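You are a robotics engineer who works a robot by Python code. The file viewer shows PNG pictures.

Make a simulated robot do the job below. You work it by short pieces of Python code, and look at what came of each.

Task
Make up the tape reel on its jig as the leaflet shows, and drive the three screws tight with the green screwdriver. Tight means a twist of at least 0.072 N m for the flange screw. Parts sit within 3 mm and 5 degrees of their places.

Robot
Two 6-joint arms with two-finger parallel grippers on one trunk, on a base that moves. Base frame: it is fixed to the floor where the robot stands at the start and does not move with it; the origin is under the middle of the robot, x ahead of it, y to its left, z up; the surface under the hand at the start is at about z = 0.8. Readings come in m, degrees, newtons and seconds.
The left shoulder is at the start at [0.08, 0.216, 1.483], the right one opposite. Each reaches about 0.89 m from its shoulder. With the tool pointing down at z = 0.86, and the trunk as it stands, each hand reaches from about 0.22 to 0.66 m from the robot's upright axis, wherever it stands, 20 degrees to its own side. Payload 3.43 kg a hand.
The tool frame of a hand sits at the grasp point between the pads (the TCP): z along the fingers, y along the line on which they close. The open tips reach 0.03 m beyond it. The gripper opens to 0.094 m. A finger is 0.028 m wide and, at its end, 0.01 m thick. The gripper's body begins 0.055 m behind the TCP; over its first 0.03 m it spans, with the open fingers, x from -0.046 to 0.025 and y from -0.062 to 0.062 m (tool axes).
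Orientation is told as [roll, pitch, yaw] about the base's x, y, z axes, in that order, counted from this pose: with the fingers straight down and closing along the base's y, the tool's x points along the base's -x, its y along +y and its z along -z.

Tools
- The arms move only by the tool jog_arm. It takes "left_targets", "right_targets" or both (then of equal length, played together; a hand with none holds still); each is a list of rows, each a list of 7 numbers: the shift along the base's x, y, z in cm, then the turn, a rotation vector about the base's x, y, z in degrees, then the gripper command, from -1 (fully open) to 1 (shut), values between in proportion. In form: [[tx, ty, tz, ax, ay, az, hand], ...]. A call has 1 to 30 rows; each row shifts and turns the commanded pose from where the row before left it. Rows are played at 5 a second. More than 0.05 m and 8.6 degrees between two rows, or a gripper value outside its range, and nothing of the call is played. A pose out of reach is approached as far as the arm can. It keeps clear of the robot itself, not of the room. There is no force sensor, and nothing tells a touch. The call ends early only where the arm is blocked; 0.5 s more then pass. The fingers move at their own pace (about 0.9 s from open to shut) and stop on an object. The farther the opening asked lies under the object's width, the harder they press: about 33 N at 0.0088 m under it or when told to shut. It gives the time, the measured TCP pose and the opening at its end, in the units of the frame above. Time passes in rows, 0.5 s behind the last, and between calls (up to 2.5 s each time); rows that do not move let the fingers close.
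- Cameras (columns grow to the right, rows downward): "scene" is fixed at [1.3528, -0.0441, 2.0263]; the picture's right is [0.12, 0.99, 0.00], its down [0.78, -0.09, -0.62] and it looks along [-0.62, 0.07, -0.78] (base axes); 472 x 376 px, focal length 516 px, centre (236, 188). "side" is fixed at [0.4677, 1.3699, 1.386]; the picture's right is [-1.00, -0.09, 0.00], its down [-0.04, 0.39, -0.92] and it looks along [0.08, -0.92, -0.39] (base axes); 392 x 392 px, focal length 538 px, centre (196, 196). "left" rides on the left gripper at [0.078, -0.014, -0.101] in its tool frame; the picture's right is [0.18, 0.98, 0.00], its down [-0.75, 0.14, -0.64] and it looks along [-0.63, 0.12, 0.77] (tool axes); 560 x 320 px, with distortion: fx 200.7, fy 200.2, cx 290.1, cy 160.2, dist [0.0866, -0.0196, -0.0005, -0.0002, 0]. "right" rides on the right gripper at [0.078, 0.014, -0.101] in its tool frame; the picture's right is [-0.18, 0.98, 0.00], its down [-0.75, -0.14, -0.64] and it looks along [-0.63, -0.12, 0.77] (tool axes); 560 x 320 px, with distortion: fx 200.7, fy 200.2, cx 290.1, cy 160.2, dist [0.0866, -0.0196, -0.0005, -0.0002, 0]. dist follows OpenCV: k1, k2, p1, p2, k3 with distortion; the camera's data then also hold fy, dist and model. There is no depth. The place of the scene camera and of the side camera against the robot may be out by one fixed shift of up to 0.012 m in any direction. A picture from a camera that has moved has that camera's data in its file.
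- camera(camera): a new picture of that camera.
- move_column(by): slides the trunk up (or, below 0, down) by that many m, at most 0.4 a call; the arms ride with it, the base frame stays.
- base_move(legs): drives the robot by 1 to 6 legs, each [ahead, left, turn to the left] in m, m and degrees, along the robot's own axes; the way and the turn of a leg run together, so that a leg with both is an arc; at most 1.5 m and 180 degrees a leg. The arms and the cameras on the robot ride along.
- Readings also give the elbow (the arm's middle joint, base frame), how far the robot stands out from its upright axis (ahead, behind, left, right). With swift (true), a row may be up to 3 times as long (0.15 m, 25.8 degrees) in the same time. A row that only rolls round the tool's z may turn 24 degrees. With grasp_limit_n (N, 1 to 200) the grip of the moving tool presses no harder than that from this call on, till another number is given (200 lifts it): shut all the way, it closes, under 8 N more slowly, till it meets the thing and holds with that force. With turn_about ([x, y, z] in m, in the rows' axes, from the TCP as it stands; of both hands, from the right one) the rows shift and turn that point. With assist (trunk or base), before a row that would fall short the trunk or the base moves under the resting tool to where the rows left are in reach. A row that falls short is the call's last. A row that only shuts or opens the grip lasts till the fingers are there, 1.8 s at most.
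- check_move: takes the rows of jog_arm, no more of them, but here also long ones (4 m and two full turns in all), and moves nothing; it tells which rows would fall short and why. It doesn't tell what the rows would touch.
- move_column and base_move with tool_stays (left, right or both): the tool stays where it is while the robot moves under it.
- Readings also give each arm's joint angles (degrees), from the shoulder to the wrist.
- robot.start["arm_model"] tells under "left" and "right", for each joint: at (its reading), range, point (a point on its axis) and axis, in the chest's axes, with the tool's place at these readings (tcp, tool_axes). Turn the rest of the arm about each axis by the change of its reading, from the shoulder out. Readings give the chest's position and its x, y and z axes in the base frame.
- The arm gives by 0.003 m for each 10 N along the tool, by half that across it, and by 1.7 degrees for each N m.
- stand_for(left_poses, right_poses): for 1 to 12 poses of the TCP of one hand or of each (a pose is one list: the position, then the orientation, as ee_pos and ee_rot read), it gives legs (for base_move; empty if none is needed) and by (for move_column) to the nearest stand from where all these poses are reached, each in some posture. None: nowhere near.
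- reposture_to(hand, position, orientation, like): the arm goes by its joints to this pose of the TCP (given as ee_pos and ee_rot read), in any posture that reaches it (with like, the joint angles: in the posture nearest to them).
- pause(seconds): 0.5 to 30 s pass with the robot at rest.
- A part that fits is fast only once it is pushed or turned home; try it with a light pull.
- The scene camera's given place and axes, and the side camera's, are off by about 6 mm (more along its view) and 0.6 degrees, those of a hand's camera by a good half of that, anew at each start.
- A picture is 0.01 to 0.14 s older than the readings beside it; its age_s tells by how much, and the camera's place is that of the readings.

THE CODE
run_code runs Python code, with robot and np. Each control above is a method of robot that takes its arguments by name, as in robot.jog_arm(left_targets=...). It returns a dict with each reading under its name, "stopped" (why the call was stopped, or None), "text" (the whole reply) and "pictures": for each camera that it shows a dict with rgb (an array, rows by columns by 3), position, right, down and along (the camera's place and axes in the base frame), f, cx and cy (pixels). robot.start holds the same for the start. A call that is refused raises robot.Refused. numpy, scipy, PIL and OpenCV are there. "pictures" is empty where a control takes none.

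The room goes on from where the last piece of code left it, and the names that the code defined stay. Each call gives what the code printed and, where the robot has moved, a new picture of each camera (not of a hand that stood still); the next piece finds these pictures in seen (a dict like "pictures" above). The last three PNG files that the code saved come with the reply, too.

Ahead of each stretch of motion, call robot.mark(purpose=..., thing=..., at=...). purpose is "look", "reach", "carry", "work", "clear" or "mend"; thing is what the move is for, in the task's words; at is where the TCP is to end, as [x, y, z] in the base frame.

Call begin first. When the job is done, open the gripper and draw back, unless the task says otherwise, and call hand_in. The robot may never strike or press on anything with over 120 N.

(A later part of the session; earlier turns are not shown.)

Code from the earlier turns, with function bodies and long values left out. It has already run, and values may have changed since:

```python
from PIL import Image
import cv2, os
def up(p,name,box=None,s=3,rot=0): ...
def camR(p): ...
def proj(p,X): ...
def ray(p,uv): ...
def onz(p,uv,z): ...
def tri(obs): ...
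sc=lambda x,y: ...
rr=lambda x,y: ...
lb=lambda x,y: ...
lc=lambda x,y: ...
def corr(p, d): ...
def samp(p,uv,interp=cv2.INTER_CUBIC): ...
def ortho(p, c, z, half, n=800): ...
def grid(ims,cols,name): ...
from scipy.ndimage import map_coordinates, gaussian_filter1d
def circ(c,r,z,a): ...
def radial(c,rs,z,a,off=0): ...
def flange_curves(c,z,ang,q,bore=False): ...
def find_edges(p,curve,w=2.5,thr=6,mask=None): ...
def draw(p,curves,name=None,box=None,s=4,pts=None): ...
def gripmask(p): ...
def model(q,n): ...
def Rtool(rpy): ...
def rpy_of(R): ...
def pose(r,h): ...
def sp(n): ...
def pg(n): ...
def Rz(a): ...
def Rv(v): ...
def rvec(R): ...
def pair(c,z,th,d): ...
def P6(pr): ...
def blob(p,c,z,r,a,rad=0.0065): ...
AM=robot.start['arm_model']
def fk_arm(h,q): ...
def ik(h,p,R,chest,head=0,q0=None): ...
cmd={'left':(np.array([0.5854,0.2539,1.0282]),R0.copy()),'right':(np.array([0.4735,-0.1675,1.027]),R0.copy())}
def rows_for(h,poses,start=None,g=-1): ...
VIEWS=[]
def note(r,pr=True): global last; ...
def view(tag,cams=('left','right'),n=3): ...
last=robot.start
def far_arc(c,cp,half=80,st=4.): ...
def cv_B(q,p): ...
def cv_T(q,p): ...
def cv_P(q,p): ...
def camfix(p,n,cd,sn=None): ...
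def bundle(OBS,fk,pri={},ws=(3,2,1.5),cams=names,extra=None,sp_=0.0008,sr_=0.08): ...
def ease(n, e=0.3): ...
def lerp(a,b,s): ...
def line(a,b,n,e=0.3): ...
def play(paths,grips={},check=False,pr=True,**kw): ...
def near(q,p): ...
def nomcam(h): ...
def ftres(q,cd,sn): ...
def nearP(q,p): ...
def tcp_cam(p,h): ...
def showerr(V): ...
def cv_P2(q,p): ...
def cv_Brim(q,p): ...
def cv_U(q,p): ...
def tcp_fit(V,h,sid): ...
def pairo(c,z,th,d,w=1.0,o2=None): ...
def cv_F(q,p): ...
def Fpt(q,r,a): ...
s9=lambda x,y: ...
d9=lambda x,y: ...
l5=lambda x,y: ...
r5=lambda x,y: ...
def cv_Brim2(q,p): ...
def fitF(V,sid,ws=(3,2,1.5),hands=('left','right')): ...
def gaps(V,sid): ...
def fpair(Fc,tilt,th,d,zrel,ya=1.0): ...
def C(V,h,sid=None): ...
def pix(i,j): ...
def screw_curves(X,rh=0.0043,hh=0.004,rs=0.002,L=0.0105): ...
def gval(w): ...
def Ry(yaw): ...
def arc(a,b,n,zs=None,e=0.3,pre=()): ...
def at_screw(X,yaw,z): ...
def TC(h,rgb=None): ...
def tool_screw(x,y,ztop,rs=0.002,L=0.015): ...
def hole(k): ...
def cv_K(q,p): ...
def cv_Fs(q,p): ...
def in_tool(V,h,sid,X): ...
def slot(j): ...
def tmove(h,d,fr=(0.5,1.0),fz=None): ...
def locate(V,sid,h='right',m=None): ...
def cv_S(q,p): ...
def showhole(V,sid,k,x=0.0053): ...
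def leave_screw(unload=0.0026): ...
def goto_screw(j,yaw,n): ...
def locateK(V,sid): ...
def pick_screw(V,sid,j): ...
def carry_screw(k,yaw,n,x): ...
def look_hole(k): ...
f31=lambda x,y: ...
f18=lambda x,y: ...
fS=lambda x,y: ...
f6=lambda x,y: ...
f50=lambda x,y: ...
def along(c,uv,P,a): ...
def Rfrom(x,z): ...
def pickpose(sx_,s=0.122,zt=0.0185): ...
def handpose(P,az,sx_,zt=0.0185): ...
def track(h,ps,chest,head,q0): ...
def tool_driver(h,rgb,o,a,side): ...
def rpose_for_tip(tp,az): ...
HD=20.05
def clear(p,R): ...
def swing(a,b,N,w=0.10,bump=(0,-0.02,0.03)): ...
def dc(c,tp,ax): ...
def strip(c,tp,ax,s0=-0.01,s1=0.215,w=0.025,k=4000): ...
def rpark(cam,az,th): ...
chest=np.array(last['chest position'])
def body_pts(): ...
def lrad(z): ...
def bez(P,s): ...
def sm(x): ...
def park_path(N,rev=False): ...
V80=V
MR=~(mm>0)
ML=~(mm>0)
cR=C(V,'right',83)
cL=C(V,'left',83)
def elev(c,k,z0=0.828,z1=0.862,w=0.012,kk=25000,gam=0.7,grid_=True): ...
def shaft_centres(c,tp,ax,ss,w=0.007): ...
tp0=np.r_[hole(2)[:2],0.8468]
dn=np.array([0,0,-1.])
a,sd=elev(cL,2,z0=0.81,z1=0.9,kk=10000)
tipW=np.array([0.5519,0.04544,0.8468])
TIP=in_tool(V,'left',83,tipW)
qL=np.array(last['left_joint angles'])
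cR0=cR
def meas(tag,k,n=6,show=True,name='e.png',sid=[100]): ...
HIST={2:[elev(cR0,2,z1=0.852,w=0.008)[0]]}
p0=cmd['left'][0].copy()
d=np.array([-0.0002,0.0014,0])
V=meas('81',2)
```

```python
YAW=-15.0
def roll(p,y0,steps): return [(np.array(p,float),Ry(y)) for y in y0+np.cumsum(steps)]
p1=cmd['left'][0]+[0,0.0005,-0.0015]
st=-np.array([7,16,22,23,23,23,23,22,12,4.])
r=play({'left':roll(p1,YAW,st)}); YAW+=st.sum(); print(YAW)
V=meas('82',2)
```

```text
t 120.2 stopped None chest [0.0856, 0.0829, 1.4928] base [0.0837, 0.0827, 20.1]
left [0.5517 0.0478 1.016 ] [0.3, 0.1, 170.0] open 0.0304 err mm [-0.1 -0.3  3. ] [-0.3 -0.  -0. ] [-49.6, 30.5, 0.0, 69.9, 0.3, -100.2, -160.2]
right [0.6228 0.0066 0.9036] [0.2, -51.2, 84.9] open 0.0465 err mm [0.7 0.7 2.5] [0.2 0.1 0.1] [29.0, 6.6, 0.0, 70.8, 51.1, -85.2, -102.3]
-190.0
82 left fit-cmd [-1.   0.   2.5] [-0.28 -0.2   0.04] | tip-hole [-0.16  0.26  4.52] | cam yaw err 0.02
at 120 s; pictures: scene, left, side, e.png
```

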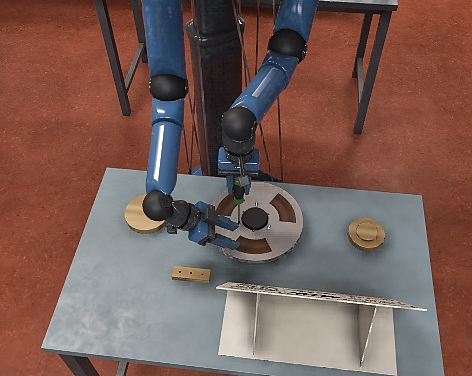

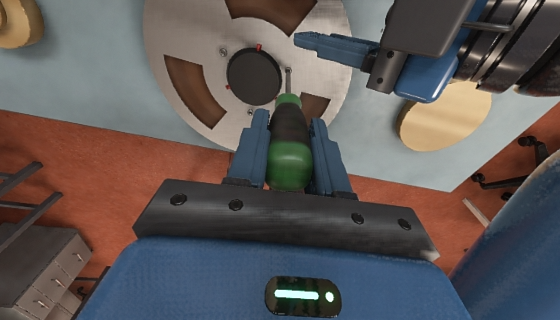

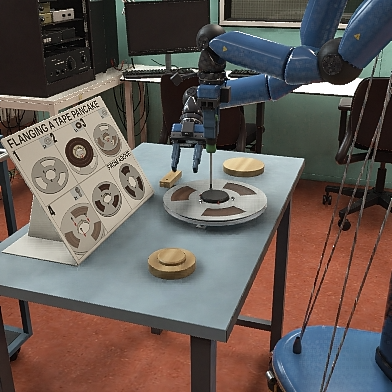

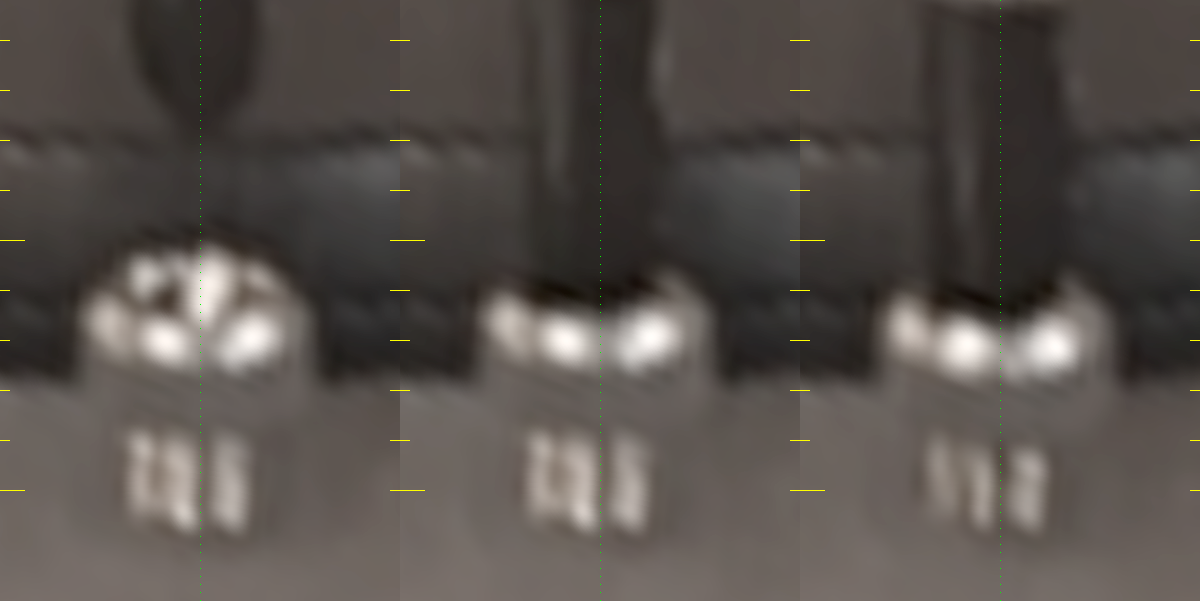

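```python
def prof(total,n=None,first=12,lastv=12):
    # pure-roll steps (<=24 deg) with soft start and end
    a=abs(total)
    if a<=first+lastv: return np.sign(total)*np.array([a/2,a/2])
    n=int(np.ceil((a-first-lastv)/23.8)); mid=(a-first-lastv)/n
    if mid<max(first,lastv): return np.sign(total)*np.full(n+2,a/(n+2))
    return np.sign(total)*np.r_[first,np.full(n,mid),lastv]
p1=cmd['left'][0].copy(); pu=p1+[0,0,0.007]
st=prof(280); print(st)
r=play({'left':[(p1+[0,0,0.004],Ry(YAW)),(pu,Ry(YAW))]+roll(pu,YAW,st)}); YAW+=st.sum(); print(YAW)
V=meas('83',2)
up(V['left'],'l.png',(230,20,350,120),8)
```

```text
[12.     23.2727 23.2727 23.2727 23.2727 23.2727 23.2727 23.2727 23.2727 23.2727 23.2727 23.2727 12.    ]
t 123.6 stopped None chest [0.0859, 0.0831, 1.4928] base [0.0837, 0.0827, 20.1]
left [0.553  0.0478 1.0217] [0.2, 0.2, 89.9] open 0.0304 err mm [ 1.2 -0.3  1.7] [-0.2  0.2 -0.1] [-49.6, 30.8, 0.0, 70.5, 0.2, -101.4, 119.6]
right [0.623  0.0067 0.9035] [0.2, -51.1, 84.8] open 0.0465 err mm [0.9 0.8 2.4] [ 0.1  0.1 -0. ] [29.0, 6.6, 0.0, 70.8, 51.1, -85.2, -102.3]
90.0
83 left fit-cmd [0.6 0.9 1.7] [-0.29  0.11 -0.22] | tip-hole [ 0.52  0.92 10.71] | cam yaw err -0.24
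at 124 s; pictures: scene, left, side, e.png, l.png
```

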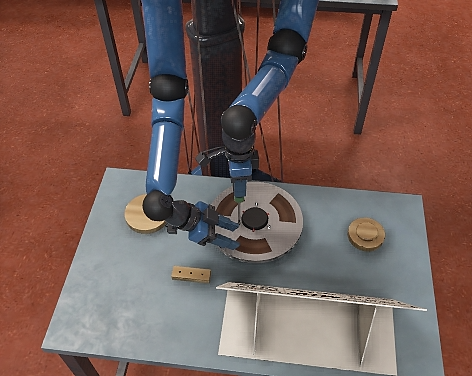

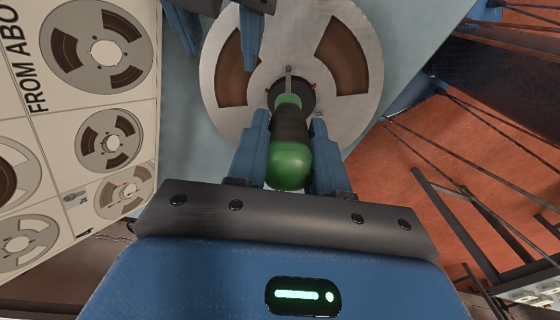

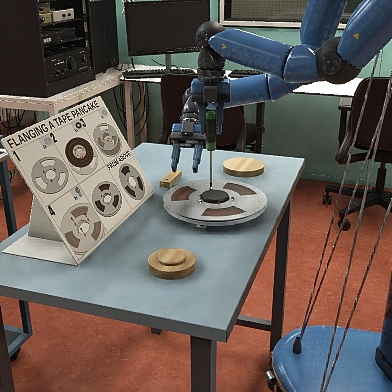

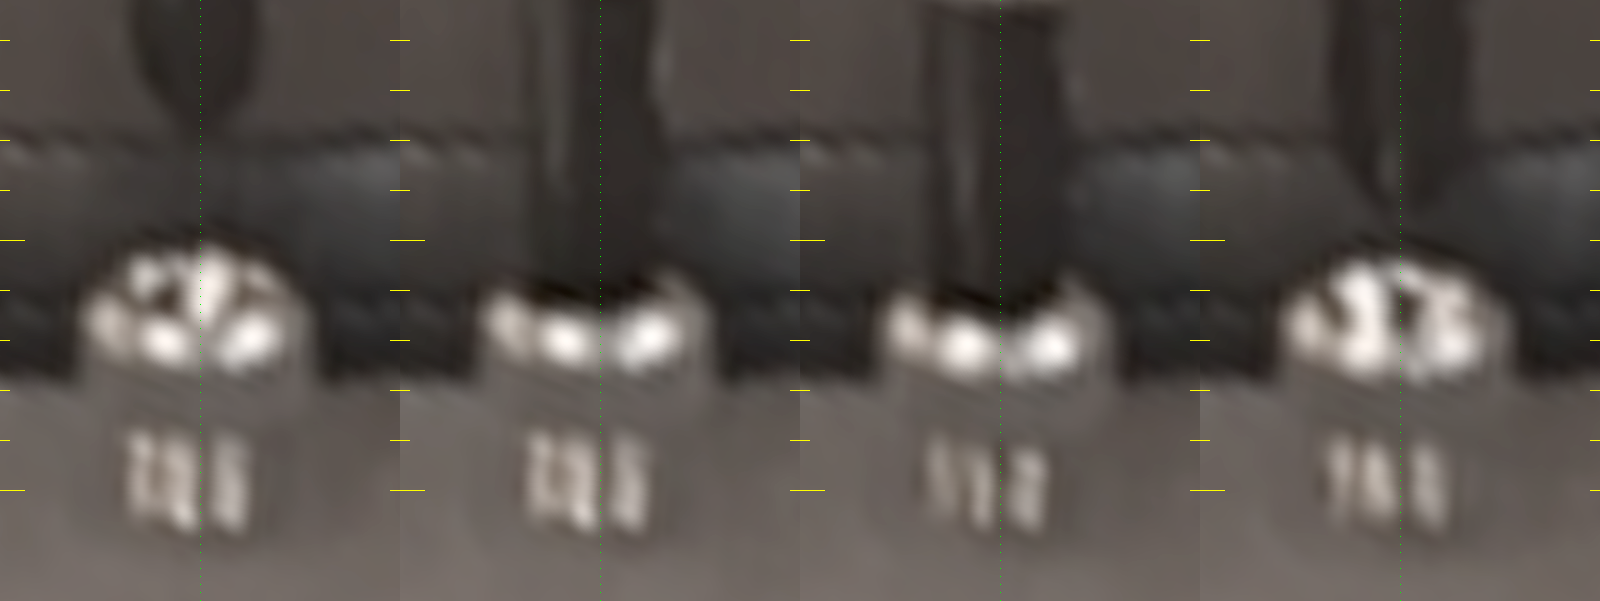

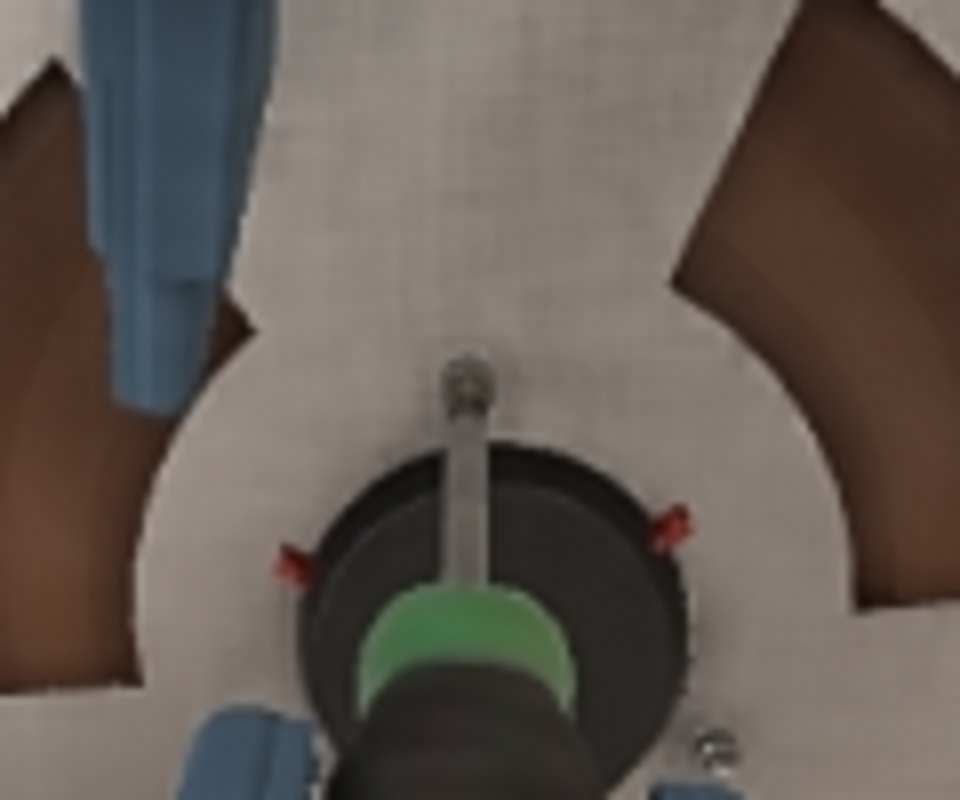

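```python
p1=p1+[-0.0003,-0.0006,-0.0005]
r=play({'left':[(p1+[0,0,0.0035],Ry(YAW)),(p1,Ry(YAW))]})
V=meas('84',2)
```

```text
t 124.3 stopped None chest [0.0858, 0.0831, 1.4928] base [0.0837, 0.0827, 20.1]
left [0.5505 0.0464 1.0156] [0.0, 0.3, 89.7] open 0.0304 err mm [-1.  -1.1  3.1] [-0.3  0.  -0.3] [-49.8, 30.5, 0.0, 69.9, 0.1, -100.2, 119.7]
right [0.6229 0.0067 0.9035] [0.2, -51.1, 84.8] open 0.0465 err mm [0.8 0.8 2.4] [ 0.1  0.1 -0. ] [29.0, 6.6, 0.0, 70.8, 51.1, -85.2, -102.3]
84 left fit-cmd [0.  0.7 3. ] [-0.41 -0.11 -0.3 ] | tip-hole [ 0.33 -0.26  4.56] | cam yaw err -0.33
at 124 s; pictures: scene, left, side, e.png
```

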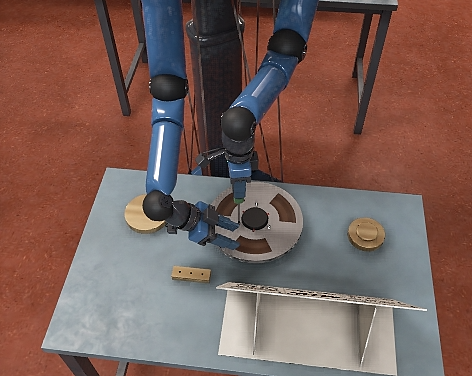

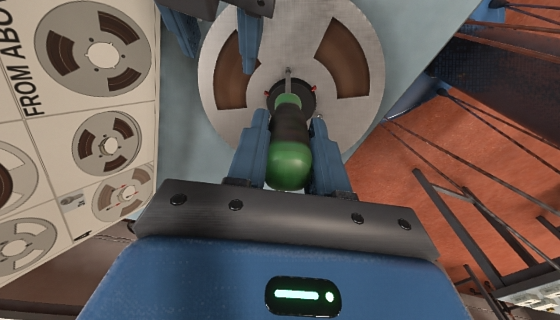

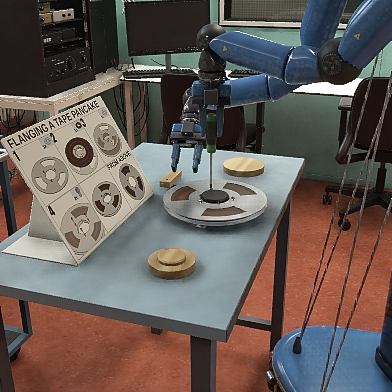

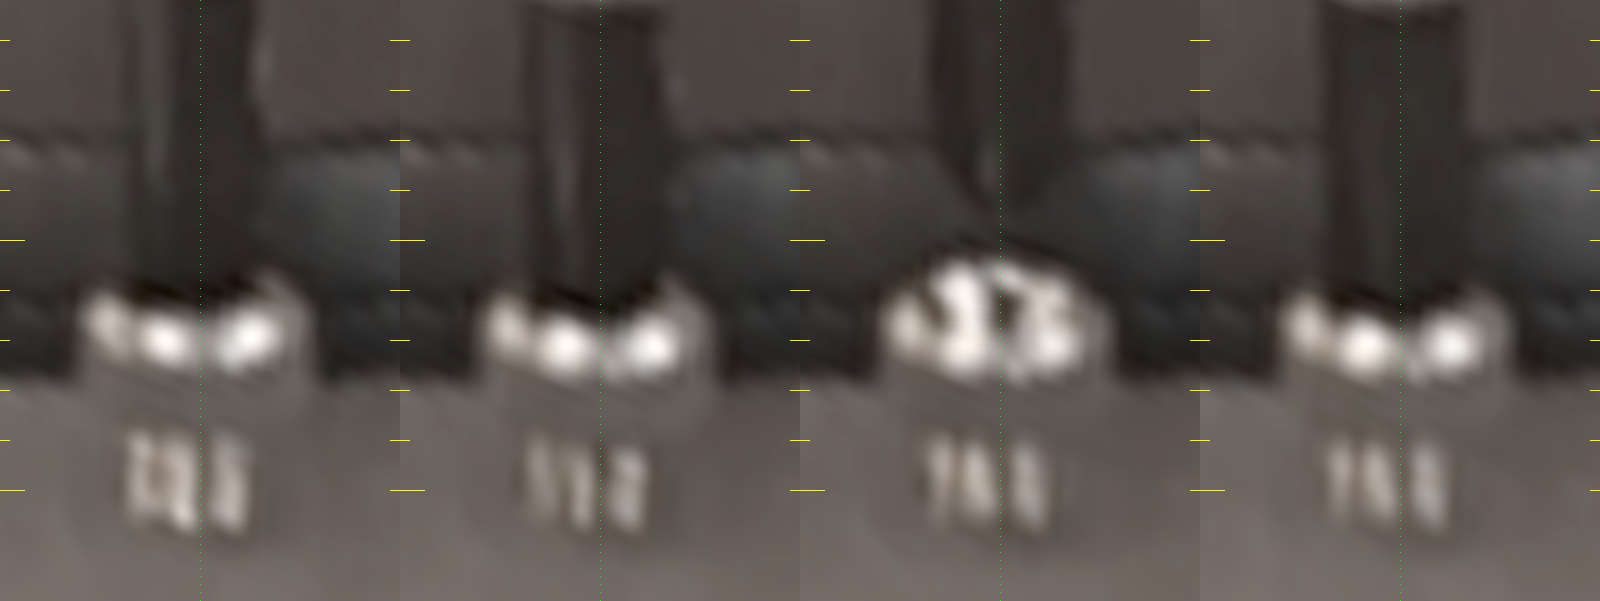

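```python
p1=p1+[0,0,-0.0005]
st=np.r_[-7,prof(-273,first=17)]
r=play({'left':roll(p1,YAW,st)}); YAW+=st.sum(); print(YAW)
V=meas('85',2)
```

```text
t 127.5 stopped None chest [0.0854, 0.0831, 1.4928] base [0.0837, 0.0827, 20.1]
left [0.5523 0.0456 1.0149] [0.0, 0.0, 169.7] open 0.0304 err mm [ 0.8 -1.9  2.9] [ 0.   0.  -0.3] [-49.8, 30.9, 0.0, 69.1, 0.0, -100.1, -160.3]
right [0.6227 0.0067 0.9037] [0.1, -51.1, 84.9] open 0.0465 err mm [0.6 0.8 2.6] [ 0.1  0.1 -0. ] [29.0, 6.6, 0.0, 70.8, 51.1, -85.2, -102.3]
-190.00000000000006
85 left fit-cmd [-0.4 -0.8  2.8] [ 0.15 -0.13 -0.16] | tip-hole [-0.07  0.17  3.82] | cam yaw err -0.24
at 128 s; pictures: scene, left, side, e.png
```

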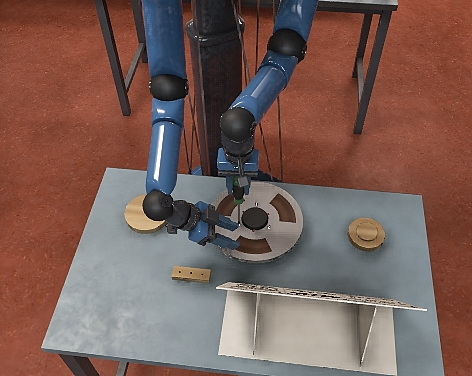

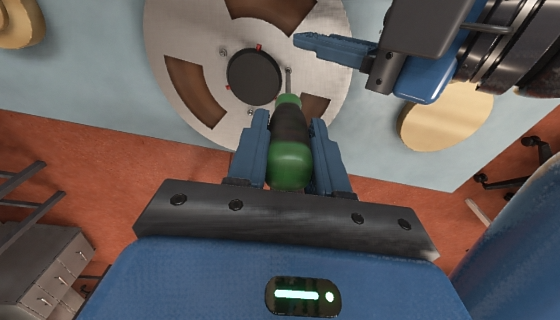

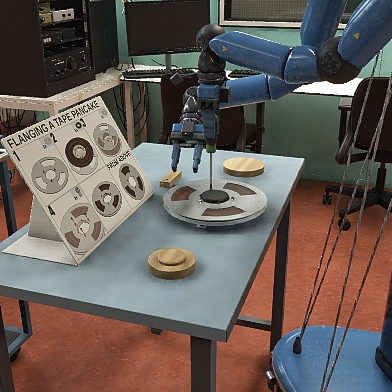

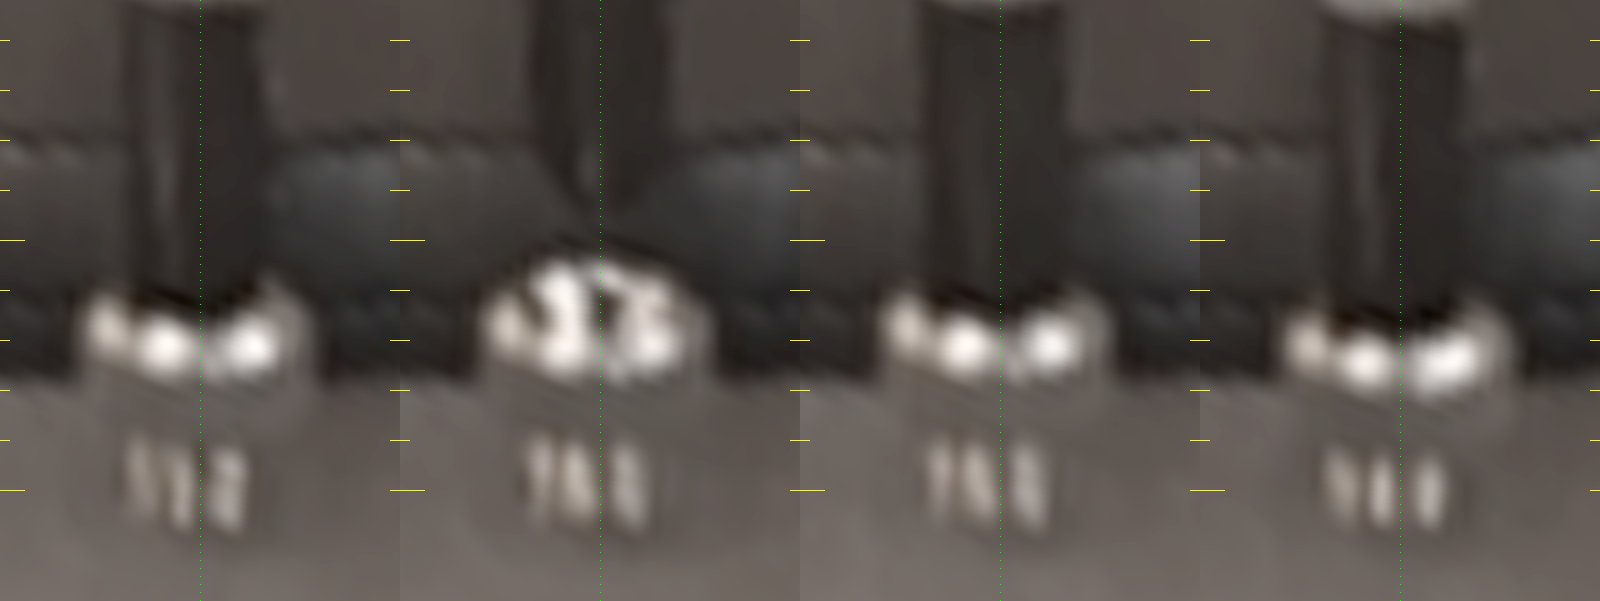

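```python
def cycle(turn=280,back=280,feed=0.0007,lift=0.006,dxy=(0,0),pr=False):
    global YAW
    p=cmd['left'][0].copy(); pu=p+[dxy[0],dxy[1],lift]; pn=p+[dxy[0],dxy[1],-feed]
    ps=[(p+[0,0,lift*0.6],Ry(YAW)),(pu,Ry(YAW))]+roll(pu,YAW,prof(back)); y=YAW+back
    ps+=[((pu+pn)/2,Ry(y)),(pn,Ry(y))]
    if turn: ps+=roll(pn,y,prof(-turn))
    r=play({'left':ps},pr=pr); YAW=y-turn; return r
prev=V['tip'][2]
for i in range(3):
    r=cycle(); V=meas('86_%d'%i,2); d=(prev-V['tip'][2])*1000; prev=V['tip'][2]; print(' sank',round(d,2),'q7',r['left_joint angles'][6],r['left_ee_rot'],r['left_opening'])
    if not 0.4<d<1.0 or r['stopped']: break
```

```text
86_0 left fit-cmd [ 0.  -0.2  2.9] [-0.17 -0.11 -0.13] | tip-hole [ 0.33 -0.26  3.27] | cam yaw err -0.23
 sank 0.55 q7 -160.4 [0.3, 0.1, 169.8] 0.0304
86_1 left fit-cmd [-1.  0.  3.] [-0.17 -0.35  0.09] | tip-hole [ 0.01 -0.    2.69] | cam yaw err 0.09
 sank 0.58 q7 -160.0 [0.2, 0.4, 170.1] 0.0304
86_2 left fit-cmd [-0.4 -0.7  3.1] [ 0.05 -0.19 -0.46] | tip-hole [ 0.2  -0.04  2.  ] | cam yaw err -0.55
 sank 0.69 q7 -160.6 [0.0, 0.2, 169.5] 0.0304
at 147 s; pictures: scene, side, e.png
```

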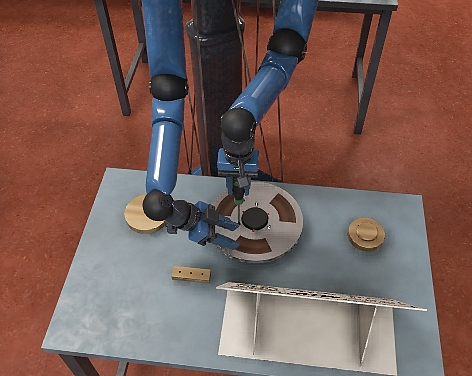

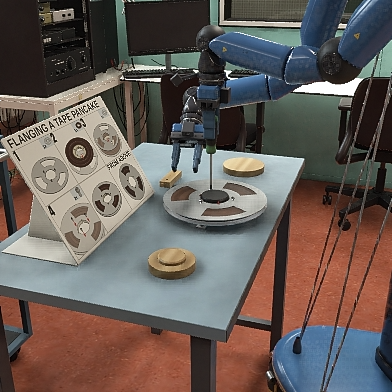

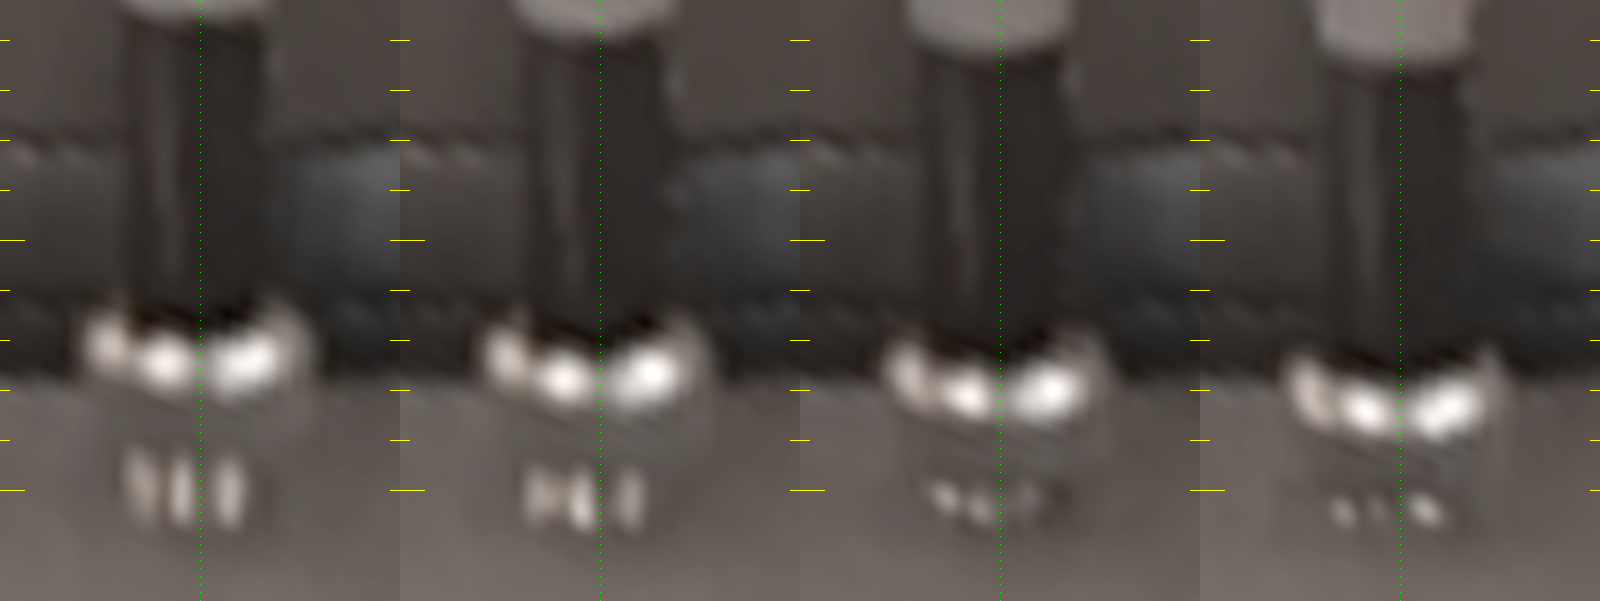

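```python
def heights(V,k):
    c=V['cR']; h=np.r_[hole(k)[:2],0]; v=h-c['position']; v[2]=0; v/=np.linalg.norm(v); sd=np.array([v[1],-v[0],0])
    Z=np.arange(0.829,0.862,0.00005); W=np.arange(-0.006,0.00601,0.0001)
    X=h+Z[:,None,None]*np.array([0,0,1.])+sd*W[None,:,None]
    uv=proj(c,X).astype(np.float32)-0.5
    g=cv2.remap(c['rgb'].astype(np.float32).mean(2),uv[...,0],uv[...,1],cv2.INTER_CUBIC)
    pr=g[:,45:76].mean(1); d=gaussian_filter1d(pr,8,order=1); zt=V['tip'][2]+0.0150
    sel=np.abs(Z-zt)<0.0025; w=np.clip(d[sel]-0.4*d[sel].max(),0,None); zb=(w*Z[sel]).sum()/w.sum()
    sel=(Z>0.8335)&(Z<0.8425); G=g[sel]; w=np.clip(G-(0.5*G.max()+0.5*np.median(G)),0,None); zh=(w.sum(1)*Z[sel]).sum()/w.sum()
    return (zb-0.8324)*1000,(zh-0.8324)*1000
for W_ in VIEWS[-8:]:
    if 'cR' in W_: print(W_['tag'],np.round(heights(W_,2),2),round((W_['tip'][2]-0.8324)*1000,2))
V=view('87',('right',),24); V['cR']=C(V,'right',VIEWS[-2]['sid'])
def enh(c,k,lo=65,hi=125,**kw):
    im=elev(c,k,gam=1,grid_=False,**kw)[0].astype(float); return np.clip((im-lo)/(hi-lo)*255,0,255).astype(np.uint8)
c0=dict(cR0)
a=np.concatenate([enh(c,2,40,110,z0=0.826,z1=0.844,w=0.008,kk=40000) for c in (c0,V['cR'])],1)
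for dz in range(-4,10,2): a[int((0.844-0.8324-dz/1000)*40000),::6]=(255,255,0) if dz else (255,0,0)
Image.fromarray(a).save('e.png')
```

```text
81 [21.03  6.04] 5.91
82 [19.76  5.77] 4.52
83 [26.18  6.63] 10.71
84 [19.72  5.79] 4.56
85 [19.    5.13] 3.82
86_0 [18.31  4.56] 3.27
86_1 [17.7   3.88] 2.69
86_2 [17.2   3.22] 2.0
 cam in tool right [  77.5   15.5 -100.8] vs cmd [  74.9   15.2 -101.7]
at 147 s; pictures: e.png
```

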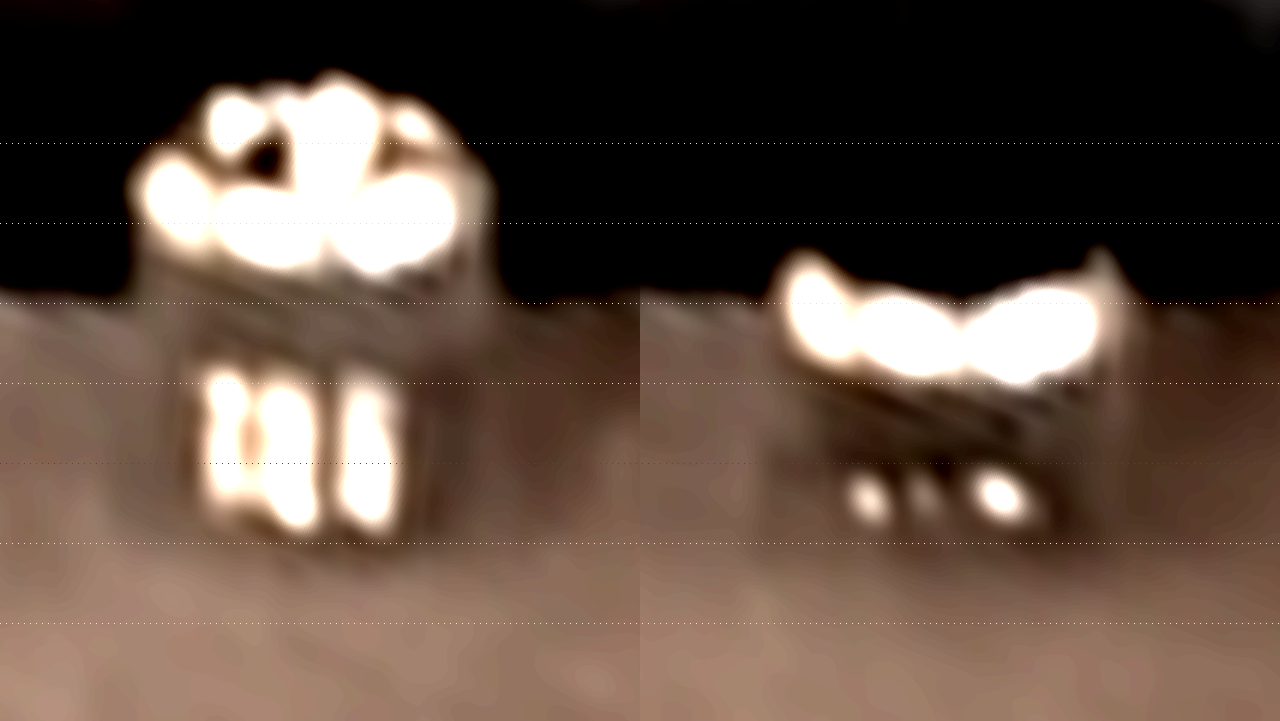

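```python
def rep(tag,k,r):
    V=meas(tag,k); V['h']=heights(V,k); print('   yaw',round(YAW),'bit/head',np.round(V['h'],2),'q7',r['left_joint angles'][6],'open',r['left_opening']); return V
r=cycle(feed=0.0006); V=rep('88',2,r)
if 16.4<V['h'][0]<16.8:
    r=cycle(turn=160,feed=0.0006); V=rep('89',2,r)
```

```text
88 left fit-cmd [-0.4 -0.2  3.2] [-0.15 -0.22 -0.15] | tip-hole [ 0.31 -0.15  1.54] | cam yaw err -0.23
   yaw -190 bit/head [16.57  2.67] q7 -160.4 open 0.0304
89 left fit-cmd [ 0.2 -0.4  3.3] [ 0.05  0.1  -0.46] | tip-hole [-0.37  0.22  1.05] | cam yaw err -0.57
   yaw -70 bit/head [16.37  2.35] q7 -40.6 open 0.0304
at 158 s; pictures: scene, left, side, e.png
```

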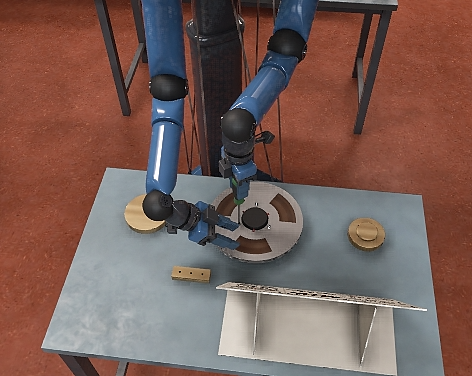

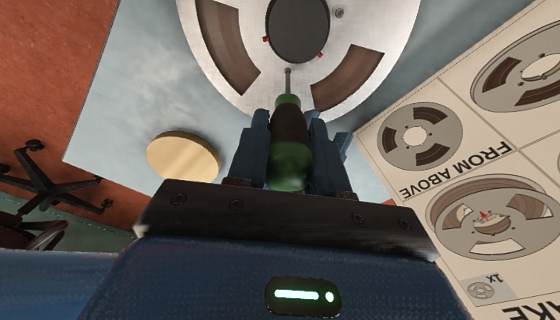

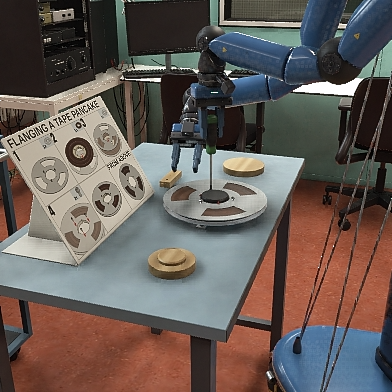

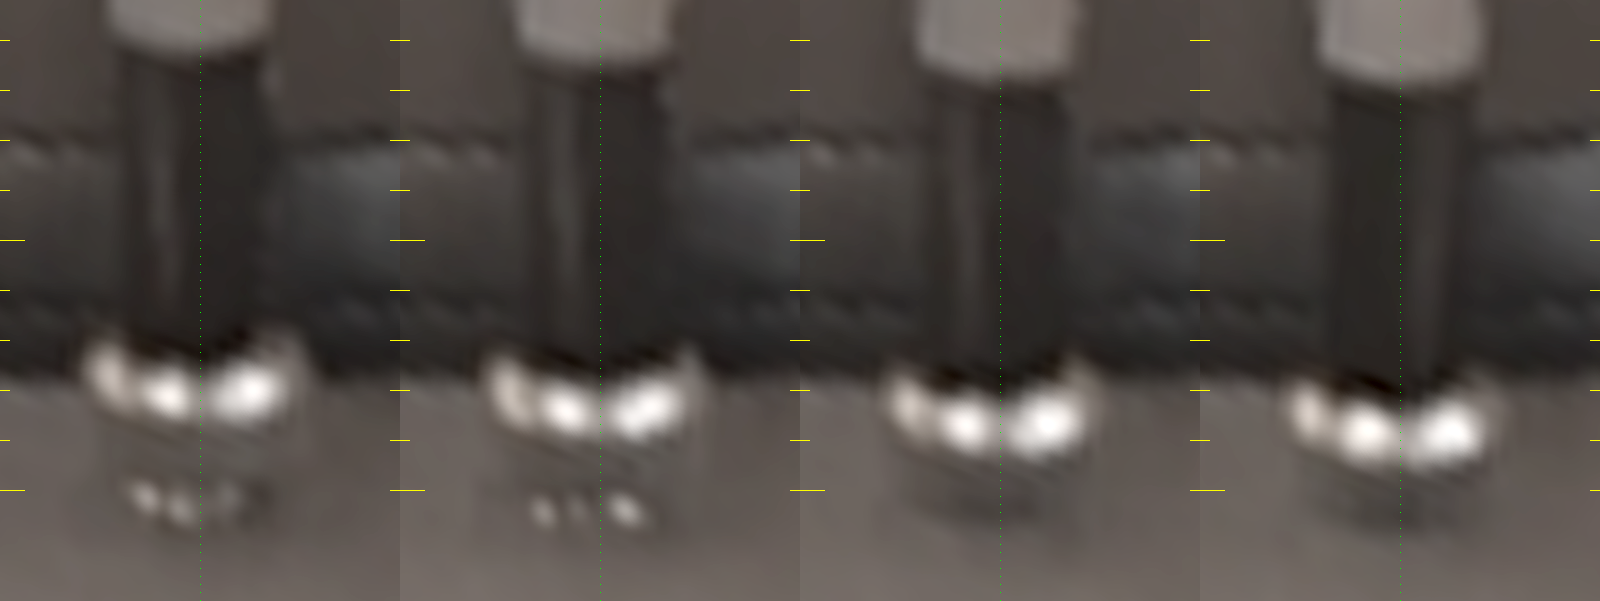

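```python
def turn(a,dz=0.0,steps=None,pr=False):
    global YAW
    p=cmd['left'][0]+[0,0,-dz]
    st=np.array(steps,float) if steps is not None else (np.r_[-7,prof(-(a-7),first=16)] if dz else prof(-a))
    r=play({'left':roll(p,YAW,st)},pr=pr); YAW+=st.sum(); return r
r=turn(120); V=rep('90',2,r)
```

```text
90 left fit-cmd [-1.   0.3  3.3] [-0.3  -0.47 -0.58] | tip-hole [ 0.49 -0.17  1.07] | cam yaw err -0.64
   yaw -190 bit/head [15.91  2.1 ] q7 -160.7 open 0.0304
at 160 s; pictures: scene, left, side, e.png
```

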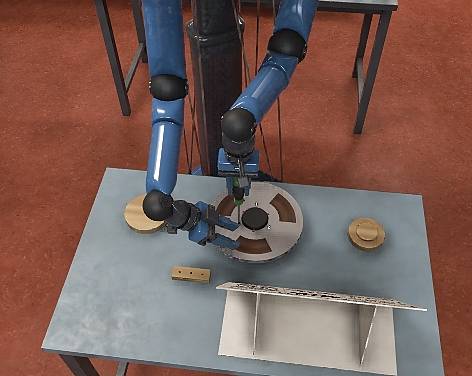

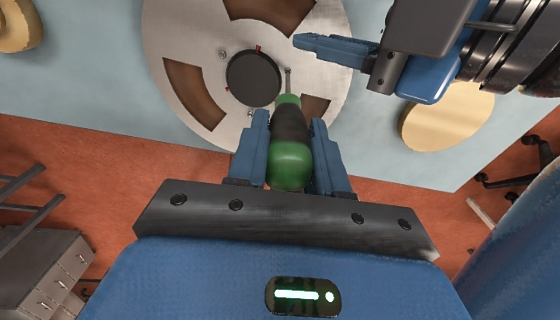

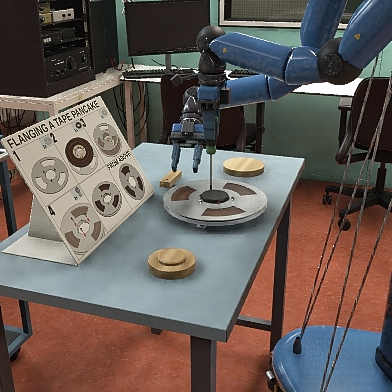

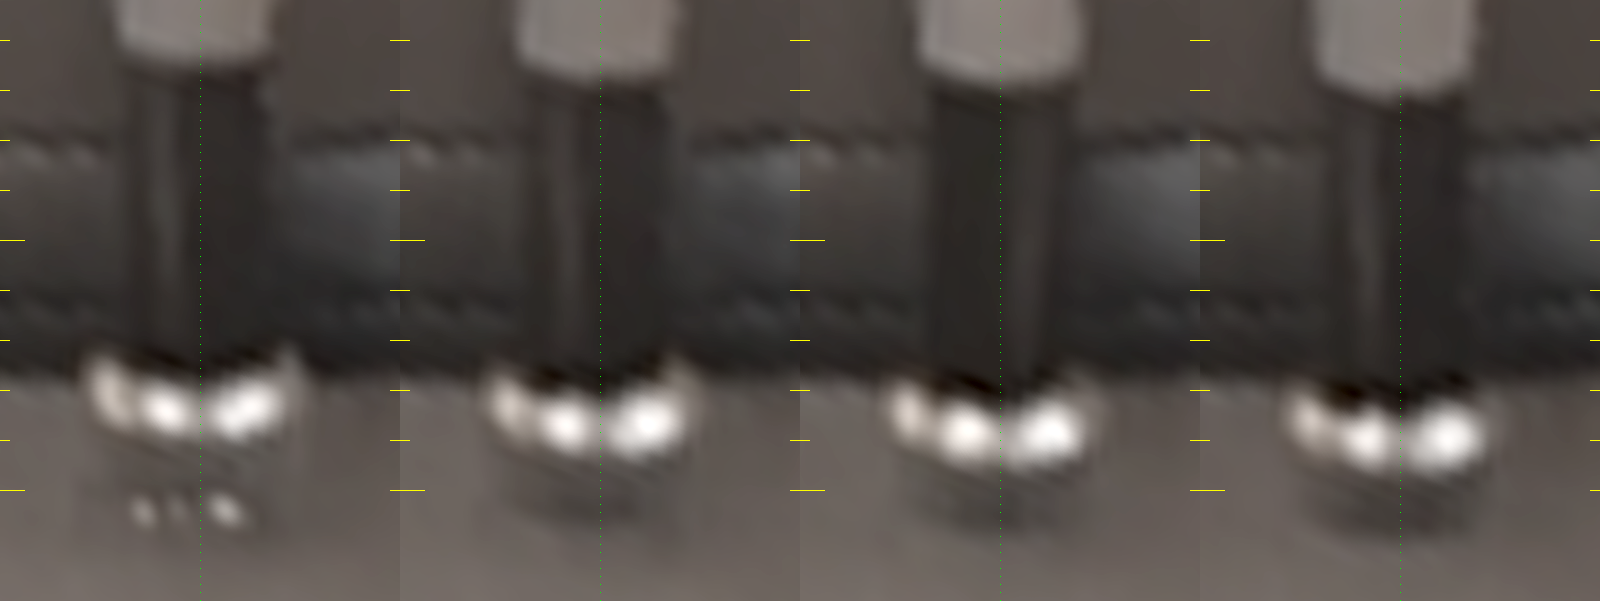

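```python
r=cycle(turn=90,feed=0.0008); V=rep('91',2,r)
```

```text
91 left fit-cmd [ 0.2 -0.7  4. ] [-0.02  0.18  0.46] | tip-hole [-0.63 -0.46  0.93] | cam yaw err 0.38
   yaw 0 bit/head [15.92  2.01] q7 30.4 open 0.0304
at 165 s; pictures: scene, left, side, e.png
```

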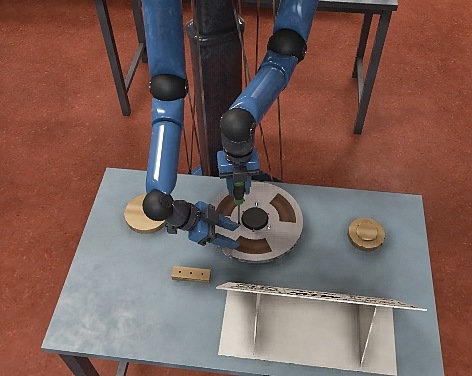

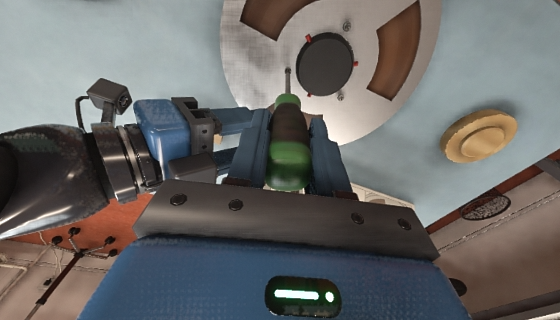

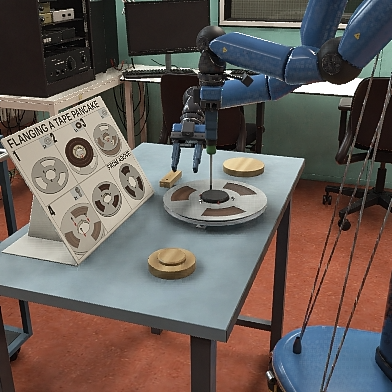

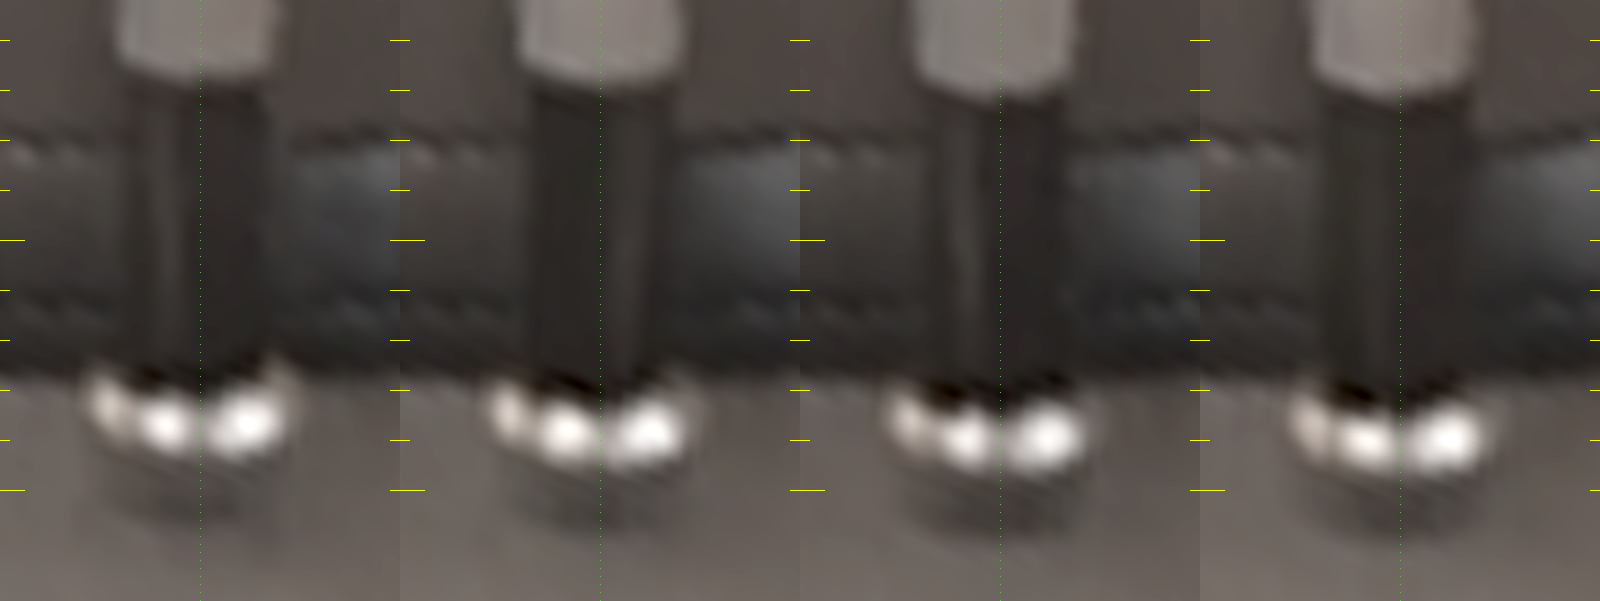

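```python
Vs=[W_ for W_ in VIEWS if W_['tag'] in('81','89','90','91')]
ims=[]
for W_ in Vs:
    im=Image.fromarray((255*(W_['left']['rgb']/255.)**0.6).astype(np.uint8)).crop((255,55,325,200)).resize((420,870),Image.BICUBIC); ims.append(np.array(im))
Image.fromarray(np.concatenate(ims,1)).save('l.png')
for W_ in VIEWS[-14:]:
    if 'fit' in W_:
        r_=W_['r']; y=np.degrees(np.arctan2(W_['cmd']['left'][1][1,1],W_['cmd']['left'][1][0,1]))-90
        print(W_['tag'],round(y,1),'fit yaw err',rvec(W_['fit'][1]@W_['cmd']['left'][1].T).round(2),r_['left_joint angles'],r_['chest axes'][0])
```

```text
81 -15.0 fit yaw err [ 0.17  0.16 -0.16] [-49.9, 31.0, 0.0, 69.3, -0.1, -100.5, 14.8] [0.9406, 0.3396, -0.0001]
82 -190.0 fit yaw err [-0.28 -0.2   0.04] [-49.6, 30.5, 0.0, 69.9, 0.3, -100.2, -160.2] [0.9405, 0.3397, 0.0]
83 -270.0 fit yaw err [-0.29  0.11 -0.22] [-49.6, 30.8, 0.0, 70.5, 0.2, -101.4, 119.6] [0.9405, 0.3397, -0.0003]
84 90.0 fit yaw err [-0.41 -0.11 -0.3 ] [-49.8, 30.5, 0.0, 69.9, 0.1, -100.2, 119.7] [0.9405, 0.3397, -0.0002]
85 -190.0 fit yaw err [ 0.15 -0.13 -0.16] [-49.8, 30.9, 0.0, 69.1, 0.0, -100.1, -160.3] [0.9405, 0.3397, 0.0]
86_0 -190.0 fit yaw err [-0.17 -0.11 -0.13] [-49.6, 30.8, 0.0, 69.2, 0.3, -99.9, -160.4] [0.9405, 0.3397, 0.0]
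86_1 -190.0 fit yaw err [-0.17 -0.35  0.09] [-49.8, 30.5, 0.0, 69.6, 0.1, -99.8, -160.0] [0.9405, 0.3397, 0.0001]
86_2 -190.0 fit yaw err [ 0.05 -0.19 -0.46] [-49.8, 30.8, 0.0, 69.0, 0.1, -99.7, -160.6] [0.9405, 0.3397, 0.0002]
88 -190.0 fit yaw err [-0.15 -0.22 -0.15] [-49.7, 30.7, 0.0, 69.0, 0.2, -99.6, -160.4] [0.9406, 0.3397, 0.0002]
89 -70.0 fit yaw err [ 0.05  0.1  -0.46] [-49.7, 30.8, 0.0, 68.8, 0.1, -99.7, -40.6] [0.9406, 0.3396, 0.0001]
90 -190.0 fit yaw err [-0.3  -0.47 -0.58] [-49.7, 30.4, 0.0, 69.4, 0.2, -99.4, -160.7] [0.9405, 0.3397, 0.0001]
91 -0.0 fit yaw err [-0.02  0.18  0.46] [-49.8, 30.7, 0.0, 68.9, 0.0, -99.6, 30.4] [0.9405, 0.3397, 0.0003]
at 165 s; pictures: l.png
```

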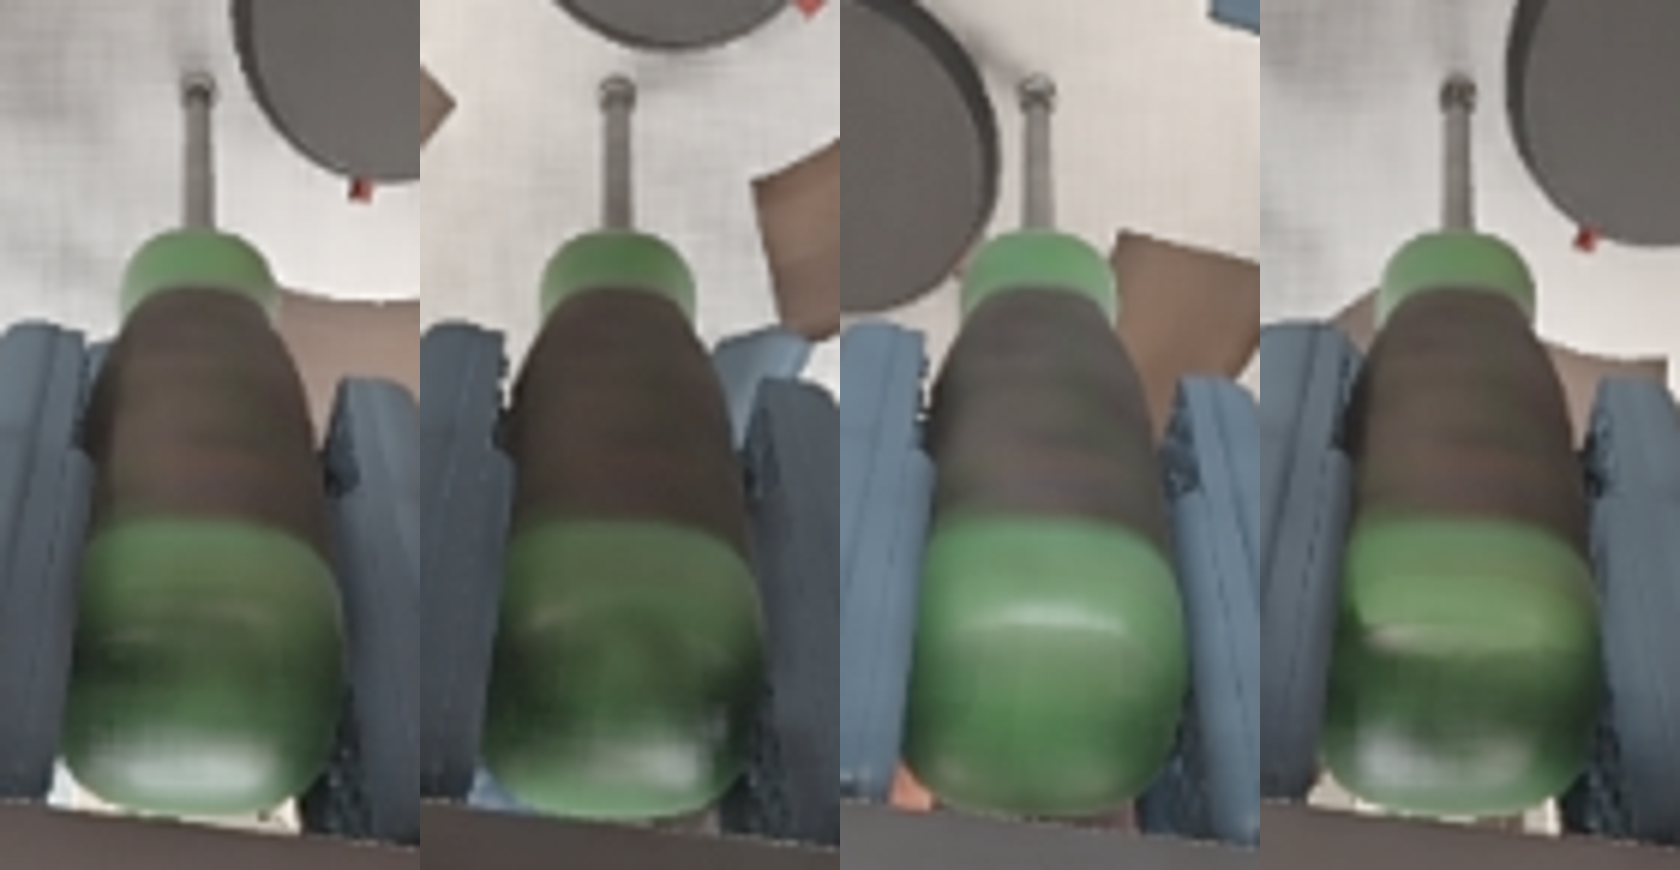

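```python
r=turn(20,steps=[-7,-7,-6]); V=rep('92',2,r); print(r['left_joint angles'],r['left_ee_rot'])
```

```text
92 left fit-cmd [ 0.4 -0.8  3.7] [-0.08  0.14  0.59] | tip-hole [-0.36 -0.66  0.68] | cam yaw err 0.52
   yaw -20 bit/head [15.93  1.99] q7 10.4 open 0.0305
[-49.7, 30.8, 0.0, 68.6, 0.1, -99.5, 10.4] [-0.1, 0.0, -19.5]
at 166 s; pictures: scene, left, side, e.png
```

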